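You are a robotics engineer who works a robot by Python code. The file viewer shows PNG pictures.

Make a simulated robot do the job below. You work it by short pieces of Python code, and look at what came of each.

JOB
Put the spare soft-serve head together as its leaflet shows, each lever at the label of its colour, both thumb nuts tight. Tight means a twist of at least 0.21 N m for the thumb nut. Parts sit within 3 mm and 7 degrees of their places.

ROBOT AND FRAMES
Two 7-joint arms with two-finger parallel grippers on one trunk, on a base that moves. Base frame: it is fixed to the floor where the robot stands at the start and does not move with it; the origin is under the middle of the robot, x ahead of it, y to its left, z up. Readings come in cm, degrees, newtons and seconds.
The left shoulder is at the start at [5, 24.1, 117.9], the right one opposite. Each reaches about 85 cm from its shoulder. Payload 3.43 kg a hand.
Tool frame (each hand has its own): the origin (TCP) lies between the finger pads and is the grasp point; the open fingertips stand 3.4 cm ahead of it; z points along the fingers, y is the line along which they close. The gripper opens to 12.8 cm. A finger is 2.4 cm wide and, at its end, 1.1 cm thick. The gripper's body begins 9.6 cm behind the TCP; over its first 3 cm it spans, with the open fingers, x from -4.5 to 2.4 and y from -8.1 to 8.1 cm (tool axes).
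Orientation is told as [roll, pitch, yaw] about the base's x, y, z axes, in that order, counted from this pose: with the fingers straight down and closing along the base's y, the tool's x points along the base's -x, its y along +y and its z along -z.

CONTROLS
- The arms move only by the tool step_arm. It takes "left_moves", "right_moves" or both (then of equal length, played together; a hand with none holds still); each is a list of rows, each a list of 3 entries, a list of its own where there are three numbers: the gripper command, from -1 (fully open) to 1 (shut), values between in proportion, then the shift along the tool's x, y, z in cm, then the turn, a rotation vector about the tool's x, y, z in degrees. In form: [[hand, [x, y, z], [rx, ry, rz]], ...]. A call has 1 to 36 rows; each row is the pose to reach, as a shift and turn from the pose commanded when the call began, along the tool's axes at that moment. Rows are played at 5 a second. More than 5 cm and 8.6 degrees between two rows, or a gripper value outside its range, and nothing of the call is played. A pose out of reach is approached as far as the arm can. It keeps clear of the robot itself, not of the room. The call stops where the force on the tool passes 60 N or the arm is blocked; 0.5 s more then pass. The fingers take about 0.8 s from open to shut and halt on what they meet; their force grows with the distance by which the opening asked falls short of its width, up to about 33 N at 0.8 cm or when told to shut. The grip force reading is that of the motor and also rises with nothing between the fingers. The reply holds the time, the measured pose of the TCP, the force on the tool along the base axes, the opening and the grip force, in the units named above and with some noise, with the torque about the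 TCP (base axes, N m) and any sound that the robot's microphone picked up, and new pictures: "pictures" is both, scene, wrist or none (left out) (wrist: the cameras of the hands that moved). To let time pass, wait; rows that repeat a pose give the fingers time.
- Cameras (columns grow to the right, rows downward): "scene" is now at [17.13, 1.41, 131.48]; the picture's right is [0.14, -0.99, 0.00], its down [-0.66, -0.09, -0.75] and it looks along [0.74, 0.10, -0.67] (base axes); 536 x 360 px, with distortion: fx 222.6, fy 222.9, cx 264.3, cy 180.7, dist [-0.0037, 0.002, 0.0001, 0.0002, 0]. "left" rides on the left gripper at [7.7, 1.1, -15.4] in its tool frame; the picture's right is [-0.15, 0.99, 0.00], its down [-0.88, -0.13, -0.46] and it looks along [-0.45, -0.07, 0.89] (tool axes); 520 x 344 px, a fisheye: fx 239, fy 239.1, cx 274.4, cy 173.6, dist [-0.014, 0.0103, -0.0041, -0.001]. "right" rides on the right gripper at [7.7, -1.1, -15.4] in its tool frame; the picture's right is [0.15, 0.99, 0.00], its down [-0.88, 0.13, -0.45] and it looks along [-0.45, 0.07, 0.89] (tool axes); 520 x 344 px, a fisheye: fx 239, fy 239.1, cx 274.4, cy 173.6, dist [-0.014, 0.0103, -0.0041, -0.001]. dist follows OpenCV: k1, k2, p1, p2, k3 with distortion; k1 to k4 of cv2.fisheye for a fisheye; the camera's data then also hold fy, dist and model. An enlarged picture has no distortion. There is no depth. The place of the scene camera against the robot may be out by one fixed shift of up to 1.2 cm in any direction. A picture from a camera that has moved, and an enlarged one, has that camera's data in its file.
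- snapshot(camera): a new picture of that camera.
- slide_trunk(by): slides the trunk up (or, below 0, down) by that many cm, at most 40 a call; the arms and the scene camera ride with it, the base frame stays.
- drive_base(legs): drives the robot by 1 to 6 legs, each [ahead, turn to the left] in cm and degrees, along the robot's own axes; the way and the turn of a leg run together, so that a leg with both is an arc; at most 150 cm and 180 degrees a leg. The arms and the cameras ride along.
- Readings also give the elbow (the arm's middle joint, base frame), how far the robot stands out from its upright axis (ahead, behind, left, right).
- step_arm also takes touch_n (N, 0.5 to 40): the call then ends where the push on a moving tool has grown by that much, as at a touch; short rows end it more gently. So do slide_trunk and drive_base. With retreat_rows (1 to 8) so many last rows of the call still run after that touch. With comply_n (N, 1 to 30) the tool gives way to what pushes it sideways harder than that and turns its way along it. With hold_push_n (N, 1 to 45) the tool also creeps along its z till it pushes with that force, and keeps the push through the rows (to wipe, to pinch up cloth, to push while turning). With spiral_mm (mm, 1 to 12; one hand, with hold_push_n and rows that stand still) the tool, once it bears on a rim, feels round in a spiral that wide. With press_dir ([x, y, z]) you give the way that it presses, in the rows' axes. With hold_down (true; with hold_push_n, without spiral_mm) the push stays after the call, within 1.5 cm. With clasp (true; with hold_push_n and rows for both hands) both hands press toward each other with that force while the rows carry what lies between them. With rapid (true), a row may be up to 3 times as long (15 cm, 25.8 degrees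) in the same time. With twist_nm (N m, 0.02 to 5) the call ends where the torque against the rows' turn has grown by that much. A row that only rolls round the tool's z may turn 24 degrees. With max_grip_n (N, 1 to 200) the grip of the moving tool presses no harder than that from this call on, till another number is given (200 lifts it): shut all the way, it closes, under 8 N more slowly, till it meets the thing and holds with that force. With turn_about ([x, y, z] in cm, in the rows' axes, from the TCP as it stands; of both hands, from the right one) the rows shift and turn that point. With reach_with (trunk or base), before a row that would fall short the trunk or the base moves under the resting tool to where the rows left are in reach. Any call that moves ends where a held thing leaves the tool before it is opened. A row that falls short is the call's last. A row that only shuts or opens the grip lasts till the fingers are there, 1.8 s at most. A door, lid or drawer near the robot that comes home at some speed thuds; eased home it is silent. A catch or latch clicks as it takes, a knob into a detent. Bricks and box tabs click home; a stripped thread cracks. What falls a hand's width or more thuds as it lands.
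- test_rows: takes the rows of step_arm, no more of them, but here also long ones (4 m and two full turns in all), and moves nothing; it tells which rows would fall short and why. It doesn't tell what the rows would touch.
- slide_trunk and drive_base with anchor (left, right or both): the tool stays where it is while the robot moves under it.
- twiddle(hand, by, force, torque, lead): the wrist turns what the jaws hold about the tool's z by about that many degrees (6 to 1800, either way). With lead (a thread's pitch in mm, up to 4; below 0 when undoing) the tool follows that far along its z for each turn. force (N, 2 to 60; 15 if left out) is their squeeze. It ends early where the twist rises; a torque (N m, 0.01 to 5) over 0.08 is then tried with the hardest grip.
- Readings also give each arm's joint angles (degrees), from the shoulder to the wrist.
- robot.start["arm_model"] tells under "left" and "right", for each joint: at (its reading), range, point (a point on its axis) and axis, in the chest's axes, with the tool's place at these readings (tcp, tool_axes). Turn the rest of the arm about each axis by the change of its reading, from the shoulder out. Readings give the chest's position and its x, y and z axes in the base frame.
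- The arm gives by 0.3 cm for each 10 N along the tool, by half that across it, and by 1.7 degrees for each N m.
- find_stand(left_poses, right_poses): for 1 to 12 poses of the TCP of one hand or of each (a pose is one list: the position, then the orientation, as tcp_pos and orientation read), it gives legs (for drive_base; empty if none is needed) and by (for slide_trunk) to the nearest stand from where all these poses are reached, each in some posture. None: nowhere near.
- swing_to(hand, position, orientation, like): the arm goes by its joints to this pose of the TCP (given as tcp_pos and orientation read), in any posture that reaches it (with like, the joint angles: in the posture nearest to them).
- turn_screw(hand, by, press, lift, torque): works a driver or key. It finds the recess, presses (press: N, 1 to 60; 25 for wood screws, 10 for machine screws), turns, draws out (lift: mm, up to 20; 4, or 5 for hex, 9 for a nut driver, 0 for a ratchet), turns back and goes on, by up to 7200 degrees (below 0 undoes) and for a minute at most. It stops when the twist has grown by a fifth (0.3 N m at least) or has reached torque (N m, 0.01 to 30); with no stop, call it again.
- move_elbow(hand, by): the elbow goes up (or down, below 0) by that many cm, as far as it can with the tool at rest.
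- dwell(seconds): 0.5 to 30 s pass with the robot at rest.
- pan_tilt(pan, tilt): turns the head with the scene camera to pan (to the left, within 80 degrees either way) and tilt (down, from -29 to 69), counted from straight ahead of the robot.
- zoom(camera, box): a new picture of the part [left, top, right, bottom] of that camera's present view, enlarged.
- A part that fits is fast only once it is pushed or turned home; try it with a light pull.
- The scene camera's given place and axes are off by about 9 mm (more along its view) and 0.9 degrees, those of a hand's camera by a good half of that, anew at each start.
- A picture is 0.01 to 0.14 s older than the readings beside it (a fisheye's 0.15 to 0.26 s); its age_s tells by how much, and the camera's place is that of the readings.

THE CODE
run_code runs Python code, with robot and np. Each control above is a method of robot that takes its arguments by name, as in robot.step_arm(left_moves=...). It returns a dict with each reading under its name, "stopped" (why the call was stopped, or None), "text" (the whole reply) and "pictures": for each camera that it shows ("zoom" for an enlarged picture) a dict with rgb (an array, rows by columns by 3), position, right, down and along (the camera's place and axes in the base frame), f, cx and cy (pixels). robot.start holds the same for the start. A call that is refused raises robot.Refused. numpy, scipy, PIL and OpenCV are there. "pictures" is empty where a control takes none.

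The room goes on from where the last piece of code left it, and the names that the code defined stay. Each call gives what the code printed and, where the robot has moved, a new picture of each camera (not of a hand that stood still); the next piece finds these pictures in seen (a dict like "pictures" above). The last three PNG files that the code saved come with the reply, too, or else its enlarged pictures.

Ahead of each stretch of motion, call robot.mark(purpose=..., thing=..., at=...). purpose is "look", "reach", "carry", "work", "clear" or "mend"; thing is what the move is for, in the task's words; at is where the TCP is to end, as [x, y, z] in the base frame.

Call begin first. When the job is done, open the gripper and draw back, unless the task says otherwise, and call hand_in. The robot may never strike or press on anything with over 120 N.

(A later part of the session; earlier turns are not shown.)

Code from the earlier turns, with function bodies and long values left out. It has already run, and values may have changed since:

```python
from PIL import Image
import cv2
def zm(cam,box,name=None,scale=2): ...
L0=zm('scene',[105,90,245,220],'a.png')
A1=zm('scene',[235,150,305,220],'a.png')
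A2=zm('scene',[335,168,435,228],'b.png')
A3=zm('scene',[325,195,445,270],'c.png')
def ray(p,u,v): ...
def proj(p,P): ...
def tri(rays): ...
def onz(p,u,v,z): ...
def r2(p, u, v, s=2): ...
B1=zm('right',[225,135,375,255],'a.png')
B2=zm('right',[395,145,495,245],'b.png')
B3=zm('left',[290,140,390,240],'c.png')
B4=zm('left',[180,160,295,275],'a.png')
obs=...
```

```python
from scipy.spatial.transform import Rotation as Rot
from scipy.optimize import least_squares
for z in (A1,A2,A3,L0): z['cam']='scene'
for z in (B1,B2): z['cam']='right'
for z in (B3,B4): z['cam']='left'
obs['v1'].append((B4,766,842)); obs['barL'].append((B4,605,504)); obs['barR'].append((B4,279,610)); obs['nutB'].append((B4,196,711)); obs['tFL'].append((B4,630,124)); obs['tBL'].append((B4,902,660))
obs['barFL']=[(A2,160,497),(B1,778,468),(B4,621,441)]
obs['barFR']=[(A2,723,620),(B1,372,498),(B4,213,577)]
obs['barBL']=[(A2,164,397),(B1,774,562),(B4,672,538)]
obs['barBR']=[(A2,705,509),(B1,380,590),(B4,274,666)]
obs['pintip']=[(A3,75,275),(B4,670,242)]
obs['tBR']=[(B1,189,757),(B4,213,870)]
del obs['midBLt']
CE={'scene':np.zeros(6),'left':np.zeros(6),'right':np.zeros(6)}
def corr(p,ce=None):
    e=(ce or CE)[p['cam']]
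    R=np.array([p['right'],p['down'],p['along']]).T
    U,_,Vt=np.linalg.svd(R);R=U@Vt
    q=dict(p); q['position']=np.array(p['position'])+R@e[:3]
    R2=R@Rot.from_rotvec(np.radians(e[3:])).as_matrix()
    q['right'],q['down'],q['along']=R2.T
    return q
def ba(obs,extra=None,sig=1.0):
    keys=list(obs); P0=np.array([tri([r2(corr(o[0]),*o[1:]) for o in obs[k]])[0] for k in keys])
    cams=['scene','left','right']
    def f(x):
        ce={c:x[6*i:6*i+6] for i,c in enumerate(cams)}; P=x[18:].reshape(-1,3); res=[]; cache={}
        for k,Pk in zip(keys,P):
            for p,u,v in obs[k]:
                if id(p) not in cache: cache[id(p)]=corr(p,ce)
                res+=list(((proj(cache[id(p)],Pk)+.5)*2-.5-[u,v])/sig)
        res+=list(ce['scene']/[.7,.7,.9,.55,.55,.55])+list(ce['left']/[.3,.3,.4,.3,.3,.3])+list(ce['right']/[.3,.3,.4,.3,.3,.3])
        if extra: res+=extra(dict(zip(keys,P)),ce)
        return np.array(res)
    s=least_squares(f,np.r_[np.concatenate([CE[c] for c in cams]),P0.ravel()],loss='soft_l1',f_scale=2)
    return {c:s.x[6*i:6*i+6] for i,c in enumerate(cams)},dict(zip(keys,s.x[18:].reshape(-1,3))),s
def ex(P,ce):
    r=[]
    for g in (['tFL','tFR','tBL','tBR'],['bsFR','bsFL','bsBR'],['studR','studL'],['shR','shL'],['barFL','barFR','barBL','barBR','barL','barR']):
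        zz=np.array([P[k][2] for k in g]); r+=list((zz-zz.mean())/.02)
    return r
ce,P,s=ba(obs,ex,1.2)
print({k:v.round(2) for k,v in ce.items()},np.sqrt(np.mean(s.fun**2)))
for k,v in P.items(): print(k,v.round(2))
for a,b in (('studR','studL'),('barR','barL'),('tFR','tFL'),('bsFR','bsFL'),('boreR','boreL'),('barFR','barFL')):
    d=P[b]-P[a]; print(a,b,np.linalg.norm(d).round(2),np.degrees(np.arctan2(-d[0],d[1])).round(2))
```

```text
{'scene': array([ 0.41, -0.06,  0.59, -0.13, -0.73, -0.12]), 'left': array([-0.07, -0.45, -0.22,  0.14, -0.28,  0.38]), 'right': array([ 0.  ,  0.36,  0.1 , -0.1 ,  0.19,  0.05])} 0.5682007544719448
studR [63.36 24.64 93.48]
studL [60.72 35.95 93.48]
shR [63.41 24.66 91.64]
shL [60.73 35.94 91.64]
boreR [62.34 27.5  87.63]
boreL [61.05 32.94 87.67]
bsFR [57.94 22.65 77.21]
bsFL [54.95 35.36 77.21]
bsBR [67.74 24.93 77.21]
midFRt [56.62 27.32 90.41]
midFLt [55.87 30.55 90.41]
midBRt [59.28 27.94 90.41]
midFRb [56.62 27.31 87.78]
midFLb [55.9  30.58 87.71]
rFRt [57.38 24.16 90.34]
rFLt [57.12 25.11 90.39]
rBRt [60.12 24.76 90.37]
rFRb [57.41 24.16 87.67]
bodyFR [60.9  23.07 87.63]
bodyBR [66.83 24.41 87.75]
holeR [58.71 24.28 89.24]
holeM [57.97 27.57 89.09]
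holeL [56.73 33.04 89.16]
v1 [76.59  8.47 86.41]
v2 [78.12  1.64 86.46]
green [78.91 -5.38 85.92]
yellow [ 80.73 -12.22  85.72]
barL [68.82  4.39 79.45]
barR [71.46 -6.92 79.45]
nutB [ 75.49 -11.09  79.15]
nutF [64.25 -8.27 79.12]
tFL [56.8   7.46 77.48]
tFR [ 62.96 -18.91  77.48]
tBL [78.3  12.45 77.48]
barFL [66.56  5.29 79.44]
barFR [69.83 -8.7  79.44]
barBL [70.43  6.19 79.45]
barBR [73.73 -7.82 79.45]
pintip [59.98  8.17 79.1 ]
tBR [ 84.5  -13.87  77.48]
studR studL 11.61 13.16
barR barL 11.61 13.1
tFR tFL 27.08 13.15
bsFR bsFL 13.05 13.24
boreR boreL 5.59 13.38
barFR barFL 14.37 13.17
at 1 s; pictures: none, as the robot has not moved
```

```python
CE=ce; Pold=P
yaw0=13.17
RW=Rot.from_euler('z',yaw0,degrees=True).as_matrix()
OW=(P['shR']+P['shL'])/2; OW[2]=87.66
for k,v in P.items(): print(k,(RW.T@(v-OW)).round(2))
def zc(cam,box,name=None,scale=2):
    z=zm(cam,box,name,scale); z['cam']=cam; return z
C1=zc('scene',[335,168,385,202],'a.png')
C2=zc('scene',[384,178,440,215],'b.png')
C3=zc('left',[185,225,245,275],'c.png')
```

```text
studR [-0.03 -5.8   5.82]
studL [-0.02  5.81  5.82]
shR [ 0.02 -5.8   3.98]
shL [-0.02  5.8   3.98]
boreR [-0.37 -2.79 -0.03]
boreL [-0.39  2.8   0.01]
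bsFR [ -5.76  -6.51 -10.45]
bsFL [ -5.77   6.54 -10.45]
bsBR [  4.3   -6.53 -10.45]
midFRt [-5.98 -1.66  2.75]
midFLt [-5.97  1.65  2.75]
midBRt [-3.26 -1.66  2.75]
midFRb [-5.99 -1.67  0.12]
midFLb [-5.94  1.68  0.05]
rFRt [-5.96 -4.91  2.68]
rFLt [-6.   -3.93  2.73]
rBRt [-3.16 -4.95  2.71]
rFRb [-5.93 -4.92  0.01]
bodyFR [-2.79 -6.77 -0.03]
bodyBR [ 3.29 -6.82  0.09]
holeR [-4.64 -5.1   1.58]
holeM [-4.61 -1.73  1.43]
holeL [-4.57  3.88  1.5 ]
v1 [  9.16 -24.56  -1.25]
v2 [  9.1  -31.56  -1.2 ]
green [  8.27 -38.58  -1.74]
yellow [  8.49 -45.65  -1.94]
barL [  0.67 -26.77  -8.21]
barR [  0.66 -38.38  -8.21]
nutB [  3.64 -43.36  -8.51]
nutF [ -6.66 -38.06  -8.54]
tFL [-10.33 -21.04 -10.18]
tFR [-10.34 -48.12 -10.18]
tBL [ 11.74 -21.08 -10.18]
barFL [ -1.32 -25.37  -8.22]
barFR [ -1.33 -39.75  -8.22]
barBL [  2.65 -25.39  -8.21]
barBR [  2.67 -39.78  -8.21]
pintip [ -7.07 -21.08  -8.56]
tBR [ 11.77 -48.12 -10.18]
at 1 s; pictures: a.png, b.png, c.png
```

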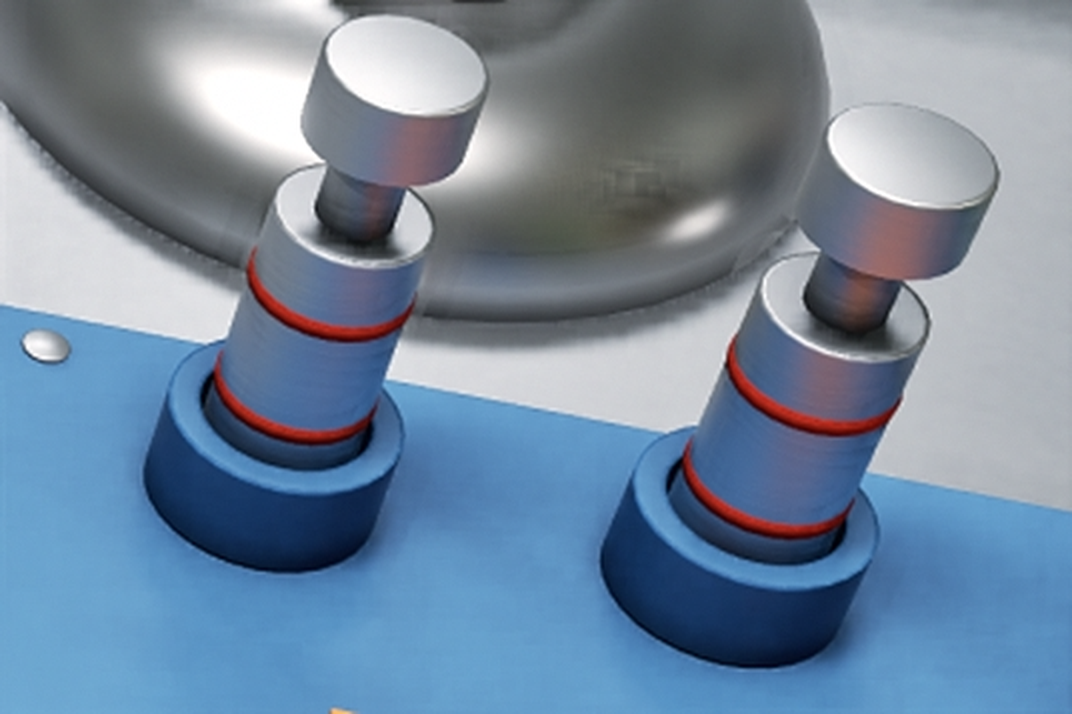

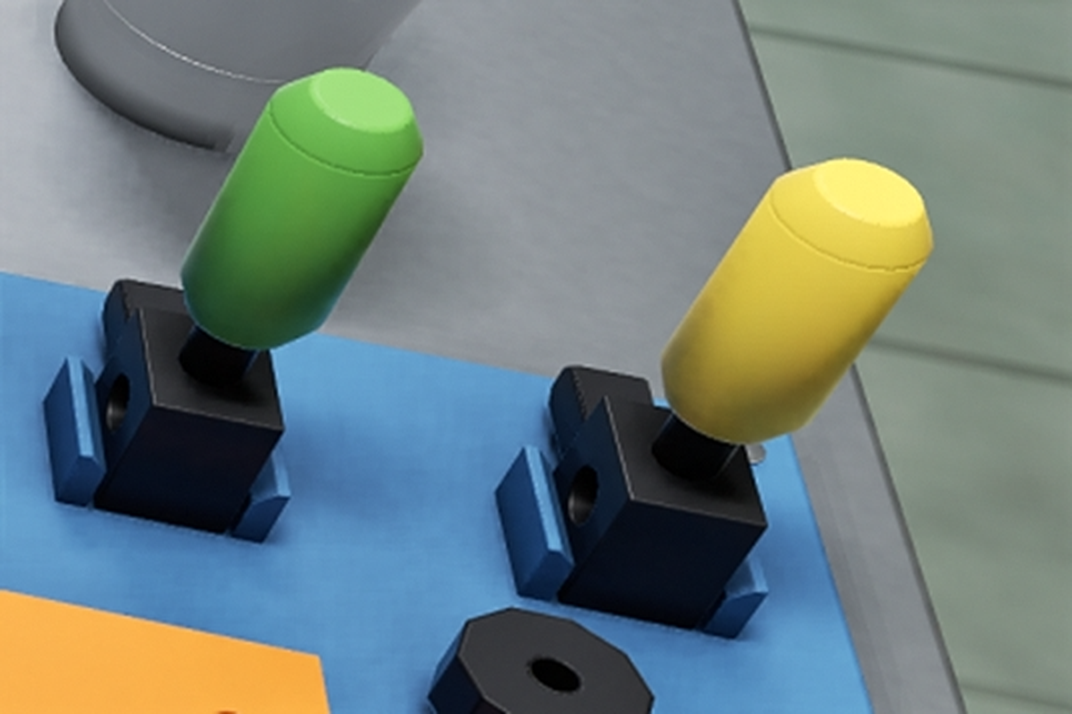

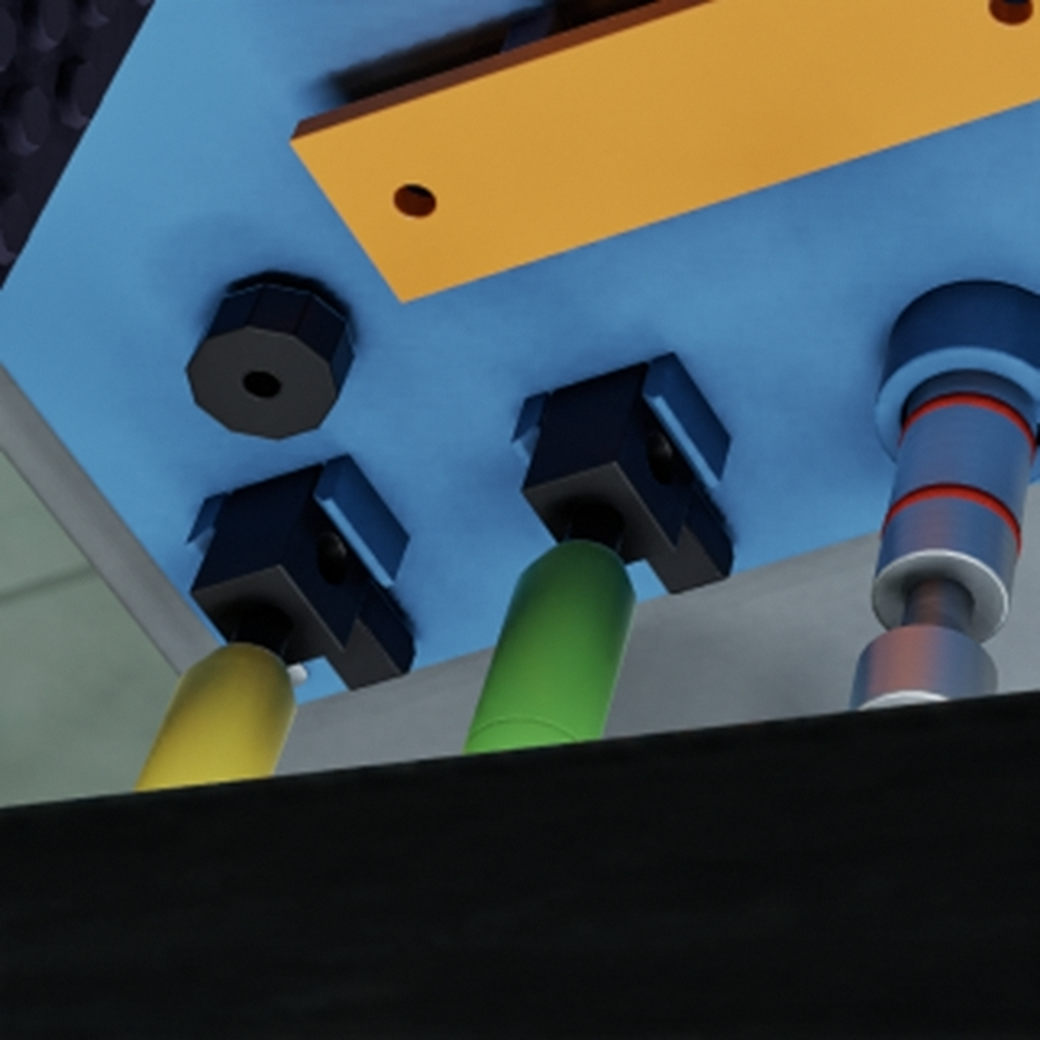

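```python
def W(P): return RW.T@(np.array(P)-OW)
def Bs(w): return RW@np.array(w,float)+OW
def tw(*o):
    P,e=tri([r2(corr(a[0]),*a[1:]) for a in o]); return W(P).round(2),e
print('yFLt',tw((C2,631,499),(C3,284,567)))
print('yFRt',tw((C2,767,525),(C3,191,592)))
print('yBLt',tw((C2,607,397),(C3,343,650)))
print('yFLb',tw((C2,557,600),(C3,326,463)))
print('ytabBL',tw((C2,566,367),(C3,398,672)))
print('ytabBR',tw((C2,647,379),(C3,354,688)))
print('yhole',tw((C2,582,495),(C3,331,557)))
print('gFLt',tw((C2,155,404),(C3,615,461)))
print('gFRt',tw((C2,283,429),(C3,523,489)))
print('gBLt',tw((C2,137,308),(C3,680,553)))
print('gFLb',tw((C2,92,507),(C3,647,362)))
print('gtabBL',tw((C2,118,280),(C3,724,577)))
print('ghole',tw((C2,117,401),(C3,663,455)))
def circ(c,r,ax=2,n=48):
    t=np.linspace(0,2*np.pi,n+1); q=np.zeros((n+1,3)); i,j=[k for k in range(3) if k!=ax]; q[:,i]=r*np.cos(t); q[:,j]=r*np.sin(t); return q+np.array(c,float)
def box(x0,x1,y0,y1,z0,z1):
    L=[np.array([[x0,y0,z],[x1,y0,z],[x1,y1,z],[x0,y1,z],[x0,y0,z]]) for z in (z0,z1)]
    return L+[np.array([[x,y,z0],[x,y,z1]]) for x in (x0,x1) for y in (y0,y1)]
def over(p,lines,name,s=2,base=False,col=(255,0,255)):
    q=corr(p); im=np.array(Image.fromarray(p['rgb']).resize((p['rgb'].shape[1]*s,p['rgb'].shape[0]*s),Image.LANCZOS))
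    for L in lines:
        pts=np.array([(proj(q,w if base else Bs(w))+.5)*s-.5 for w in L])
        cv2.polylines(im,[np.round(pts*16).astype(np.int32)],False,col,1,cv2.LINE_AA,4)
    Image.fromarray(im).save(name)
def valve(x,y,zt): return [circ([x,y,zt-d],r) for d,r in ((0,1),(1.4,1),(3.0,1),(4.4,1.02),(6.7,1.02))]
over(C1,valve(9.15,-24.56,-1.23)+valve(9.12,-31.56,-1.23),'a.png')
F1=zc('scene',[300,70,380,200],'b.png')
F2=zc('scene',[205,60,275,170],'c.png')
```

```text
yFLt (array([  7.15, -44.72,  -7.72]), [0.02, 0.02])
yFRt (array([  6.93, -46.53,  -7.53]), [0.0, 0.0])
yBLt (array([  9.3 , -44.66,  -7.55]), [0.02, 0.02])
yFLb (array([  7.03, -44.58, -10.12]), [0.0, 0.0])
ytabBL (array([ 10.97, -44.71,  -8.48]), [0.05, 0.05])
ytabBR (array([ 11.47, -46.14,  -8.89]), [0.01, 0.01])
yhole (array([  7.95, -44.48,  -8.57]), [0.01, 0.01])
gFLt (array([  6.93, -37.61,  -7.53]), [0.0, 0.0])
gFRt (array([  6.93, -39.52,  -7.53]), [0.01, 0.01])
gBLt (array([  9.62, -37.74,  -7.84]), [0.05, 0.05])
gFLb (array([  6.91, -37.53, -10.01]), [0.03, 0.03])
gtabBL (array([ 11.31, -37.91,  -8.76]), [0.04, 0.04])
ghole (array([  8.09, -37.53,  -8.69]), [0.02, 0.02])
at 1 s; pictures: a.png, b.png, c.png
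```

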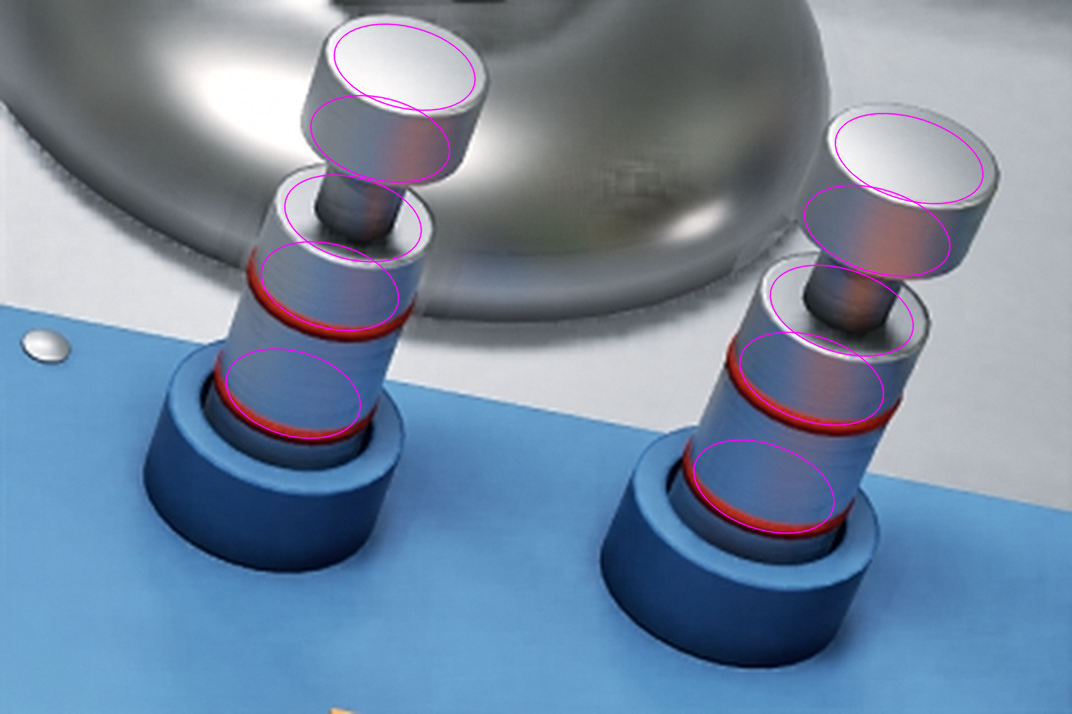

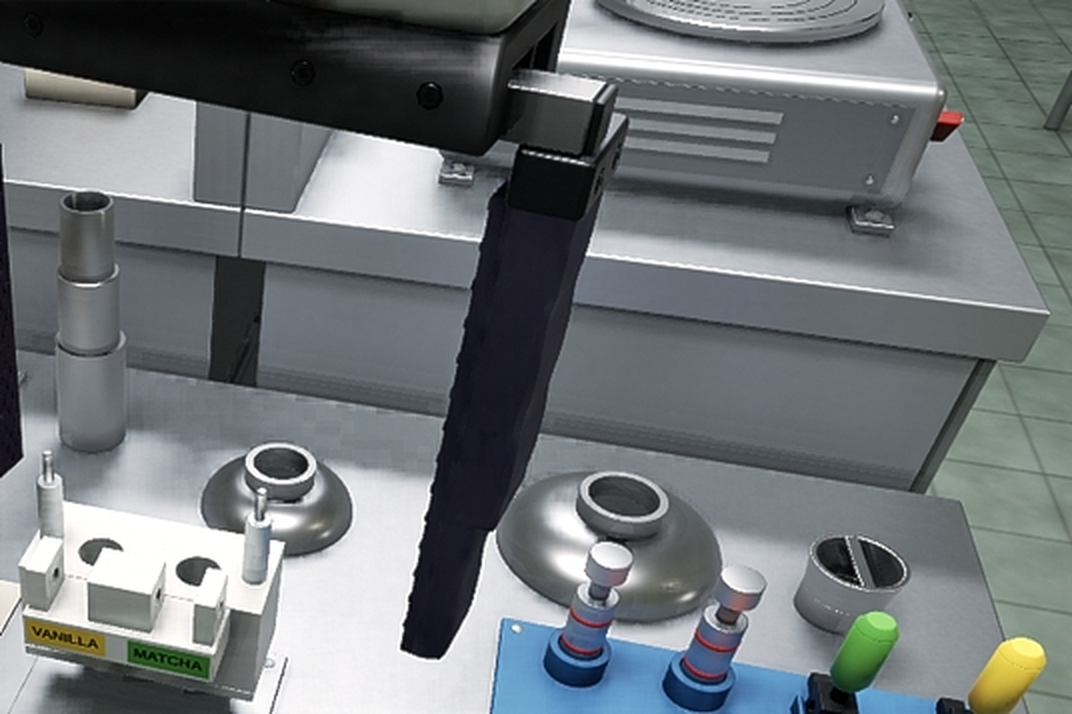

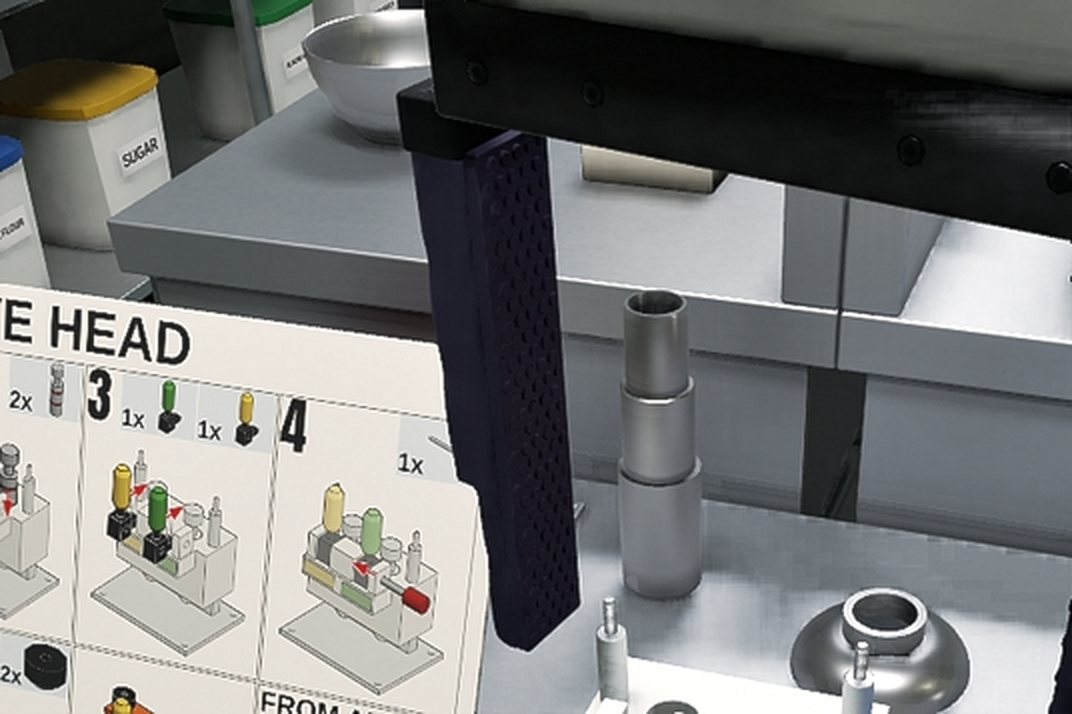

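```python
def onplane(p,u,v,pt,n):
    o,d=r2(corr(p),u,v); n=np.array(n,float); return o+d*((np.array(pt)-o)@n)/(d@n)
ztab=76.75
bl=onplane(L0,210,538,[0,0,ztab],[0,0,1]); br=onplane(L0,814,690,[0,0,ztab],[0,0,1]); print('leaf bottom',W(bl),W(br),tw((L0,814,690),(B2,580,108)))
e=(bl-br)/np.linalg.norm(bl-br)
tl=onplane(L0,205,42,bl,e); print('top left',W(tl),tl, 'top right',W(tl+br-bl))
for u,v in ((402,648),(418,540),(440,430),(492,200)): print('inner',(onplane(F1,u,v,[39.45,0,0],[1,0,0])-[40.65,17.1,111.96]).round(2))
for u,v in ((442,657),(473,600),(485,535),(497,528),(530,460),(552,385),(580,250)): print('outer',(onplane(F1,u,v,[39.45,0,0],[1,0,0])-[40.65,17.1,111.96]).round(2),(onplane(F1,u,v,[41.85,0,0],[1,0,0])-[40.65,17.1,111.96]).round(2))
R0=np.diag([-1.,1,-1])
def Rori(o): return Rot.from_euler('xyz',o,degrees=True).as_matrix()@R0
def oriR(R): return Rot.from_matrix(R@R0).as_euler('xyz',degrees=True)
poses=[(Bs([9.15,-24.56,0]),-76.8),(Bs([8.3,-45.6,-2]),13.2),(Bs([8.3,-45.6,-2]),-76.8),(Bs([-7,-33.5,-6]),-76.8),(Bs([-6.7,-38,-6.3]),13.2),(Bs([0,5.8,8]),13.2),(Bs([0,5.8,8]),-76.8),(Bs([-.4,2.8,16]),-76.8),(Bs([-8,2.8,8]),13.2)]
print(robot.find_stand(right_poses=[list(p)+[0,0,y] for p,y in poses]))
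```

```text
leaf bottom [-12.04511207  53.28056461 -10.91      ] [-11.96135695  10.82318114 -10.91      ] (array([-12.17,  10.68, -10.58]), [0.02, 0.02])
top left [ 3.17493563 53.310589   15.44703332] [ 53.01302194  82.93234261 103.10703332] top right [ 3.25869076 10.85320553 15.44703332]
inner [-1.2  -6.73 -2.71]
inner [-1.2  -6.58  0.78]
inner [-1.2  -6.58  3.89]
inner [-1.2  -6.69  9.16]
outer [-1.2  -7.76 -2.52] [ 1.2  -7.31 -4.78]
outer [-1.2  -8.16 -0.42] [ 1.2  -7.75 -2.46]
outer [-1.2  -8.07  1.53] [ 1.2  -7.64 -0.31]
outer [-1.2  -8.29  1.82] [ 1.2  -7.89  0.02]
outer [-1.2 -8.6  3.8] [ 1.2  -8.24  2.2 ]
outer [-1.2  -8.64  5.68] [ 1.2  -8.28  4.27]
outer [-1.2  -8.5   8.58] [ 1.2  -8.13  7.48]
{'stopped': None, 'text': 'legs: [[0.0, 26.6], [33.54, 0.0], [0.0, -11.6]]\nby: 0.0', 'legs': [[0.0, 26.6], [33.54, 0.0], [0.0, -11.6]], 'by': 0.0, 'pictures': {}}
at 1 s; pictures: scene
```

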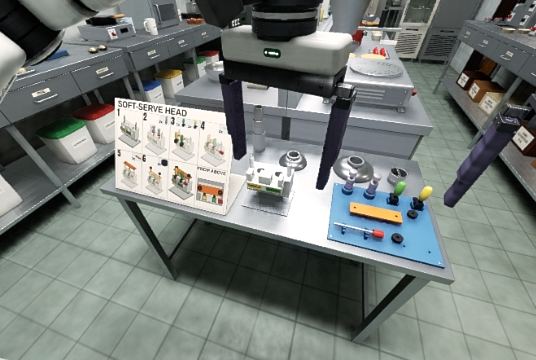

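```python
am=robot.start['arm_model']['right']
def fk(q):
    R=np.eye(3);t=np.zeros(3);pts=[]
    for i in range(7):
        a=np.array(am['axis'][i]);a=a/np.linalg.norm(a);p=np.array(am['point'][i]);Ri=Rot.from_rotvec(a*np.radians(q[i]-am['at'][i])).as_matrix()
        pts.append(R@p+t); t=t+R@(p-Ri@p);R=R@Ri
    return R@np.array(am['tcp'])+t,R@np.array(am['tool_axes']).T,pts
lo,hi=np.array(am['range']).T
def ik(p,R,q0):
    def f(q):
        pp,RR,_=fk(q); return np.r_[(pp-p)*5,Rot.from_matrix(RR@R.T).as_rotvec()*100,0.6*((q-(lo+hi)/2)/((hi-lo)/2))**3]
    s=least_squares(f,np.clip(q0,lo+1,hi-1),bounds=(lo,hi)); return s.x,np.linalg.norm(s.fun[:6])
for s_,th in ((18,35),(22,35),(24,30),(26,35)):
    t=np.radians(th); c=np.array([s_*np.sin(t)/t,s_*(1-np.cos(t))/t,117.93]); Rb=Rot.from_euler('z',t).as_matrix()
    print('stand',s_,th,c.round(1))
    for p,y in poses:
        q,e=ik(Rb.T@(p-c),Rb.T@Rori([0,0,y]),np.array(am['at'])+[0,0,0,0,0,0,30-y])
        print('  ',W(p).round(0),y,q.round(0),round(e,2))
```

```text
stand 18 35 [ 16.9   5.3 117.9]
   [  9. -25.   0.] -76.8 [ 86.  52. -96.  88. -92.  81. -32.] 0.0
   [  8. -46.  -2.] 13.2 [  69.   78.  -80.   88.  -94.   79. -148.] 0.0
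   [  8. -46.  -2.] -76.8 [ 68.  78. -79.  88. -94.  79. -58.] 0.0
   [ -7. -34.  -6.] -76.8 [  52.   79.  -76.  125. -109.   75.  -20.] 0.0
   [ -7. -38.  -6.] 13.2 [  38.   86.  -64.  124. -108.   71. -118.] 0.0
   [0. 6. 8.] 13.2 [  97.    4. -100.   63.  -79.   85. -100.] 0.0
   [0. 6. 8.] -76.8 [  98.    4. -101.   63.  -79.   85.  -11.] 0.0
   [-0.  3. 16.] -76.8 [ 109.    9. -103.   69.  -69.   88.  -11.] 0.0
   [-8.  3.  8.] 13.2 [ 101.   11. -102.   88.  -78.   81.  -83.] 0.0
stand 22 35 [ 20.7   6.5 117.9]
   [  9. -25.   0.] -76.8 [ 85.  57. -95.  98. -94.  81. -26.] 0.0
   [  8. -46.  -2.] 13.2 [  57.   85.  -70.   98.  -95.   78. -144.] 0.0
   [  8. -46.  -2.] -76.8 [ 56.  84. -69.  98. -95.  78. -54.] 0.0
   [ -7. -34.  -6.] -76.8 [  43.   82.  -71.  133. -113.   75.  -15.] 0.0
   [ -7. -38.  -6.] 13.2 [  13.   91.  -43.  131. -111.   67. -113.] 0.0
   [0. 6. 8.] 13.2 [  99.    6. -101.   73.  -78.   83.  -92.] 0.0
   [0. 6. 8.] -76.8 [  99.    6. -101.   73.  -78.   83.   -2.] 0.0
   [-0.  3. 16.] -76.8 [ 111.   11. -102.   79.  -68.   86.   -3.] 0.0
   [-8.  3.  8.] 13.2 [ 102.   10. -102.   95.  -78.   80.  -76.] 0.0
stand 24 30 [ 22.9   6.1 117.9]
   [  9. -25.   0.] -76.8 [ 87.  49. -98.  98. -94.  80. -24.] 0.0
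   [  8. -46.  -2.] 13.2 [  69.   78.  -81.  100.  -96.   79. -141.] 0.0
   [  8. -46.  -2.] -76.8 [ 67.  78. -79. 100. -97.  79. -51.] 0.0
   [ -7. -34.  -6.] -76.8 [  56.   74.  -83.  133. -114.   78.  -12.] 0.0
   [ -7. -38.  -6.] 13.2 [  44.   82.  -72.  132. -113.   74. -111.] 0.0
   [0. 6. 8.] 13.2 [  98.   -3. -100.   68.  -79.   84.  -93.] 0.0
   [0. 6. 8.] -76.8 [  98.   -3. -100.   68.  -78.   84.   -3.] 0.0
   [-0.  3. 16.] -76.8 [ 110.    2. -101.   74.  -68.   86.   -4.] 0.0
   [-8.  3.  8.] 13.2 [ 102.    2. -100.   91.  -78.   80.  -77.] 0.0
stand 26 35 [ 24.4   7.7 117.9]
   [  9. -25.   0.] -76.8 [ 84.  60. -94. 108. -96.  82. -20.] 0.0
   [  8. -46.  -2.] 13.2 [ -14.   99.  -10.  108.  -88.   65. -141.] 0.0
   [  8. -46.  -2.] -76.8 [-15. 100.  -9. 108. -87.  64. -51.] 0.0
   [ -7. -34.  -6.] -76.8 [  32.   85.  -64.  140. -118.   74.  -10.] 0.01
   [ -7. -38.  -6.] 13.2 [   2.   97.  -39.  138. -115.   60. -106.] 0.01
   [0. 6. 8.] 13.2 [ 100.    6. -101.   82.  -78.   82.  -85.] 0.0
   [0. 6. 8.] -76.8 [ 101.    6. -101.   82.  -78.   82.    5.] 0.0
   [-0.  3. 16.] -76.8 [ 112.   11. -102.   87.  -68.   85.    4.] 0.0
   [-8.  3.  8.] 13.2 [ 104.    9. -101.  101.  -78.   79.  -69.] 0.0
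at 1 s; pictures: none, as the robot has not moved
```

```python
robot.mark(purpose='reach',thing='soft-serve head and its parts',at=[65.7,22.6,109.5])
r=robot.drive_base(legs=[[19,35]])
print(r['text'])
r=robot.pan_tilt(pan=-30,tilt=50)
print(r['text'])
S=r
```

```text
clock: 3.7
left_tcp_pos: [40.98, 43.32, 112.04]
left_orientation: [-0.1, 0.1, 35.7]
left_ft_force: [-0.4, 0.2, 0.4]
left_torque: [0.0, 0.02, -0.03]
left_opening: 12.8
left_grip_force: 0.1
left_joint angles: [114.2, 41.3, -87.1, 104.7, 112.9, -103.0, 66.7]
left_elbow: [15.14, 56.88, 128.16]
right_tcp_pos: [65.52, 23.39, 109.47]
right_orientation: [0.1, 0.0, 35.5]
right_ft_force: [-0.1, 0.2, -0.2]
right_torque: [0.0, -0.01, -0.01]
right_opening: 12.8
right_grip_force: 0.0
right_joint angles: [114.4, 28.3, -97.8, 84.7, -69.0, 95.9, -123.9]
right_elbow: [64.48, -6.42, 129.36]
trunk travel left (down, up): [-35.0, 5.1]
robot x, y, heading: [18.16, 6.03, 35.4]
stands out: [53.7, 28.0, 49.2, 43.6]
chest position: [17.98, 5.8, 117.84]
chest axes: [[0.8131, 0.5821, 0.0], [-0.5821, 0.8131, -0.0002], [-0.0001, 0.0002, 1.0]]
head pan, tilt: [30.0, 42.0]
clock: 5.4
left_tcp_pos: [40.99, 43.33, 112.05]
left_orientation: [-0.1, 0.0, 35.7]
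left_ft_force: [0.0, 0.9, 0.6]
left_torque: [-0.01, 0.02, 0.01]
left_opening: 12.8
left_grip_force: 0.1
left_joint angles: [114.2, 41.3, -87.1, 104.8, 112.9, -103.0, 66.7]
left_elbow: [14.98, 56.71, 128.21]
right_tcp_pos: [65.53, 23.41, 109.47]
right_orientation: [0.1, 0.0, 35.5]
right_ft_force: [0.0, -0.6, -0.3]
right_torque: [0.02, -0.03, 0.02]
right_opening: 12.8
right_grip_force: 0.1
right_joint angles: [114.4, 28.3, -97.8, 84.7, -69.0, 95.9, -123.9]
right_elbow: [64.48, -6.42, 129.36]
trunk travel left (down, up): [-35.0, 5.1]
robot x, y, heading: [18.18, 6.04, 35.4]
stands out: [53.7, 28.0, 49.2, 43.6]
chest position: [18.01, 5.8, 117.85]
chest axes: [[0.813, 0.5823, 0.0], [-0.5823, 0.813, 0.0], [0.0, 0.0, 1.0]]
head pan, tilt: [-30.0, 49.9]
at 5 s; pictures: scene, right, left
```

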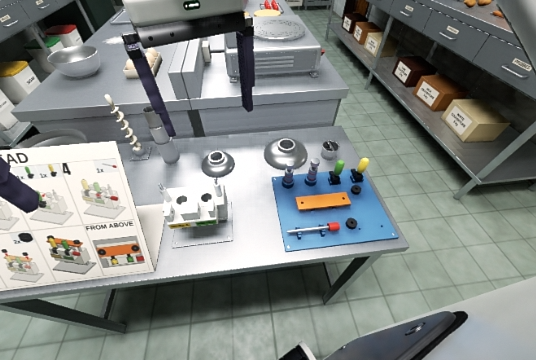

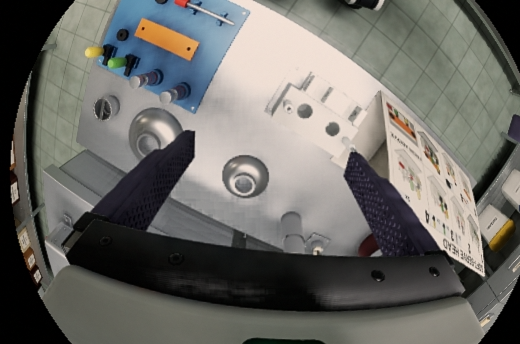

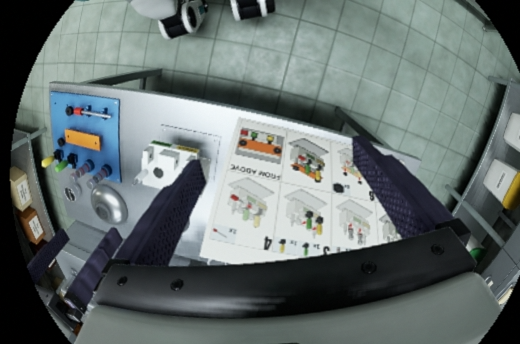

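```python
D1=zc('right',[272,65,368,161],'a.png')
D2=zc('scene',[150,178,246,246],'b.png')
D3=zc('left',[135,120,225,200],'c.png')
```

```text
at 5 s; pictures: a.png, b.png, c.png
```

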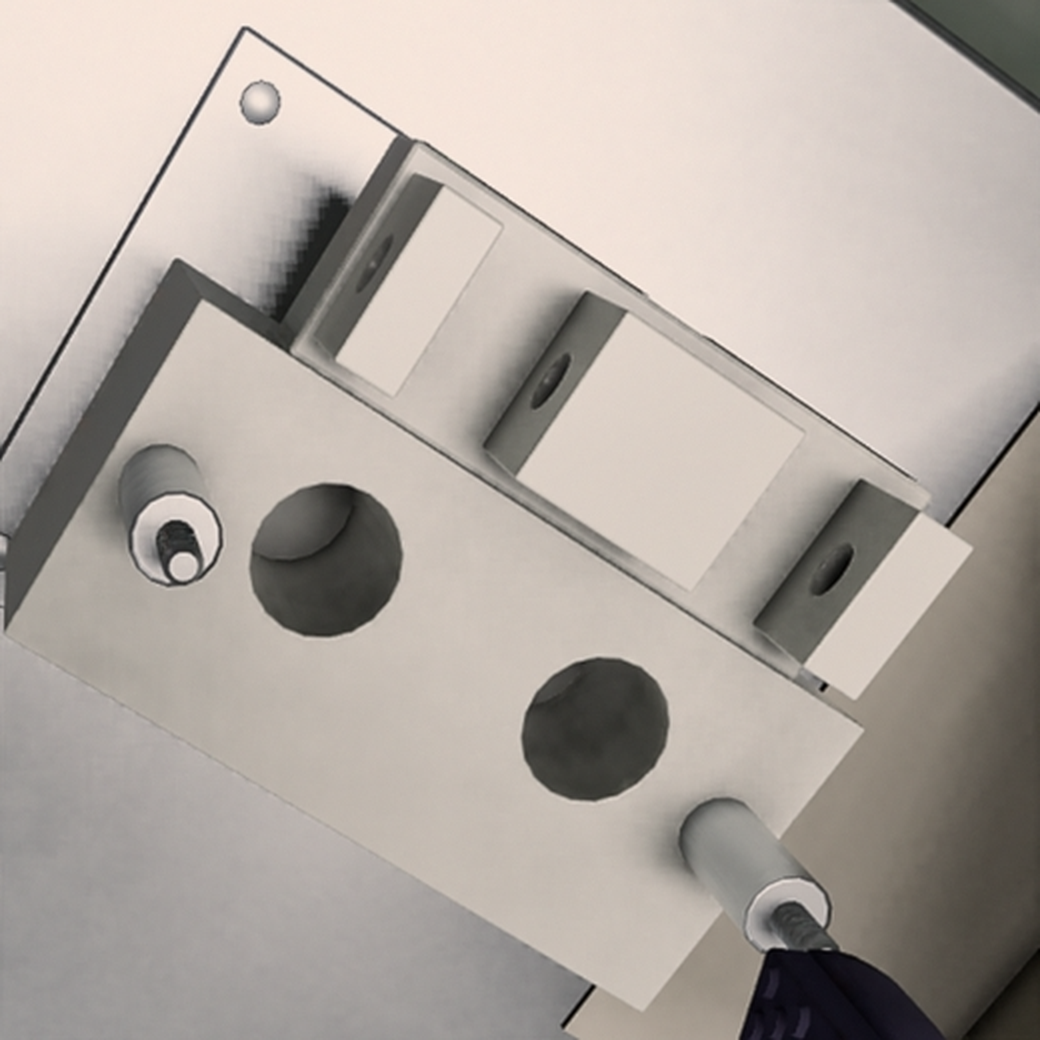

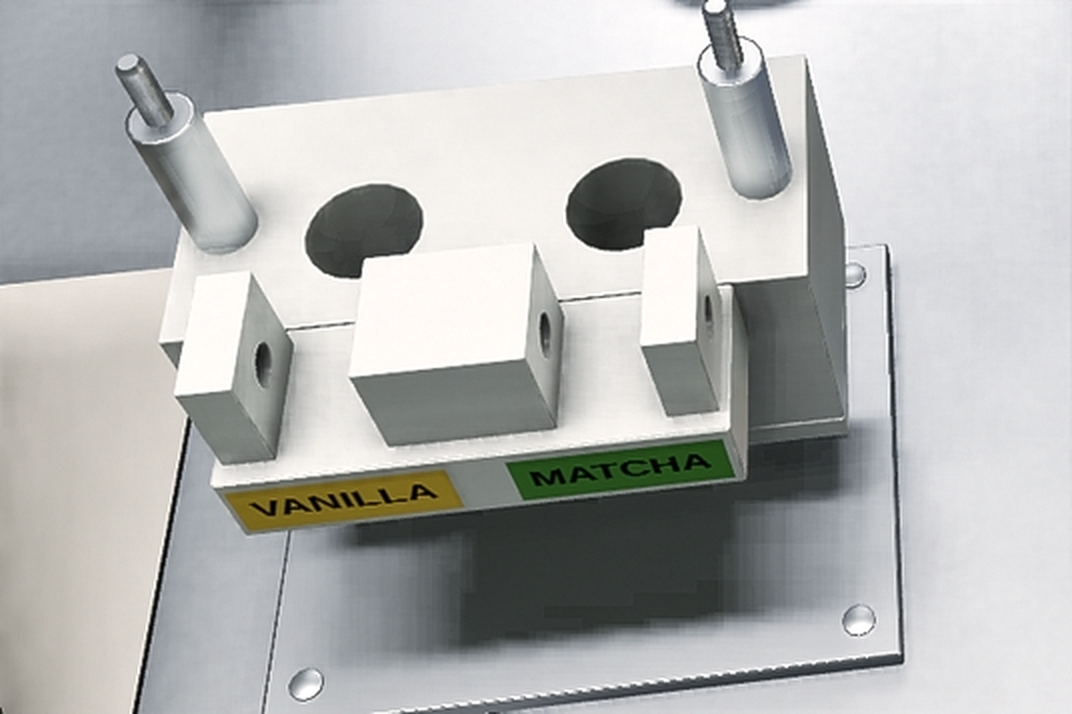

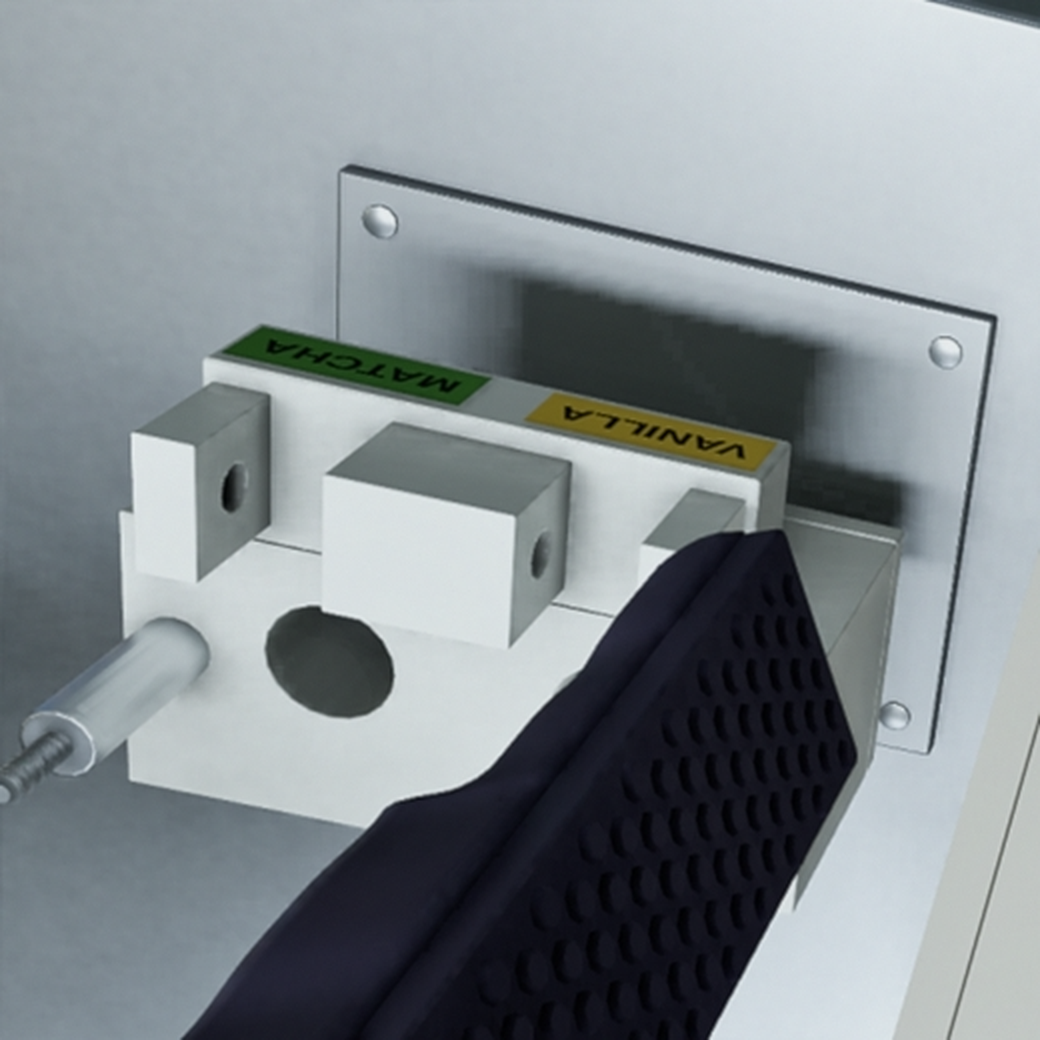

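```python
D4=zc('right',[125,0,255,125],'a.png')
D5=zc('scene',[265,150,405,255],'b.png')
D6=zc('left',[35,85,135,190],'c.png')
```

```text
at 5 s; pictures: a.png, b.png, c.png
```

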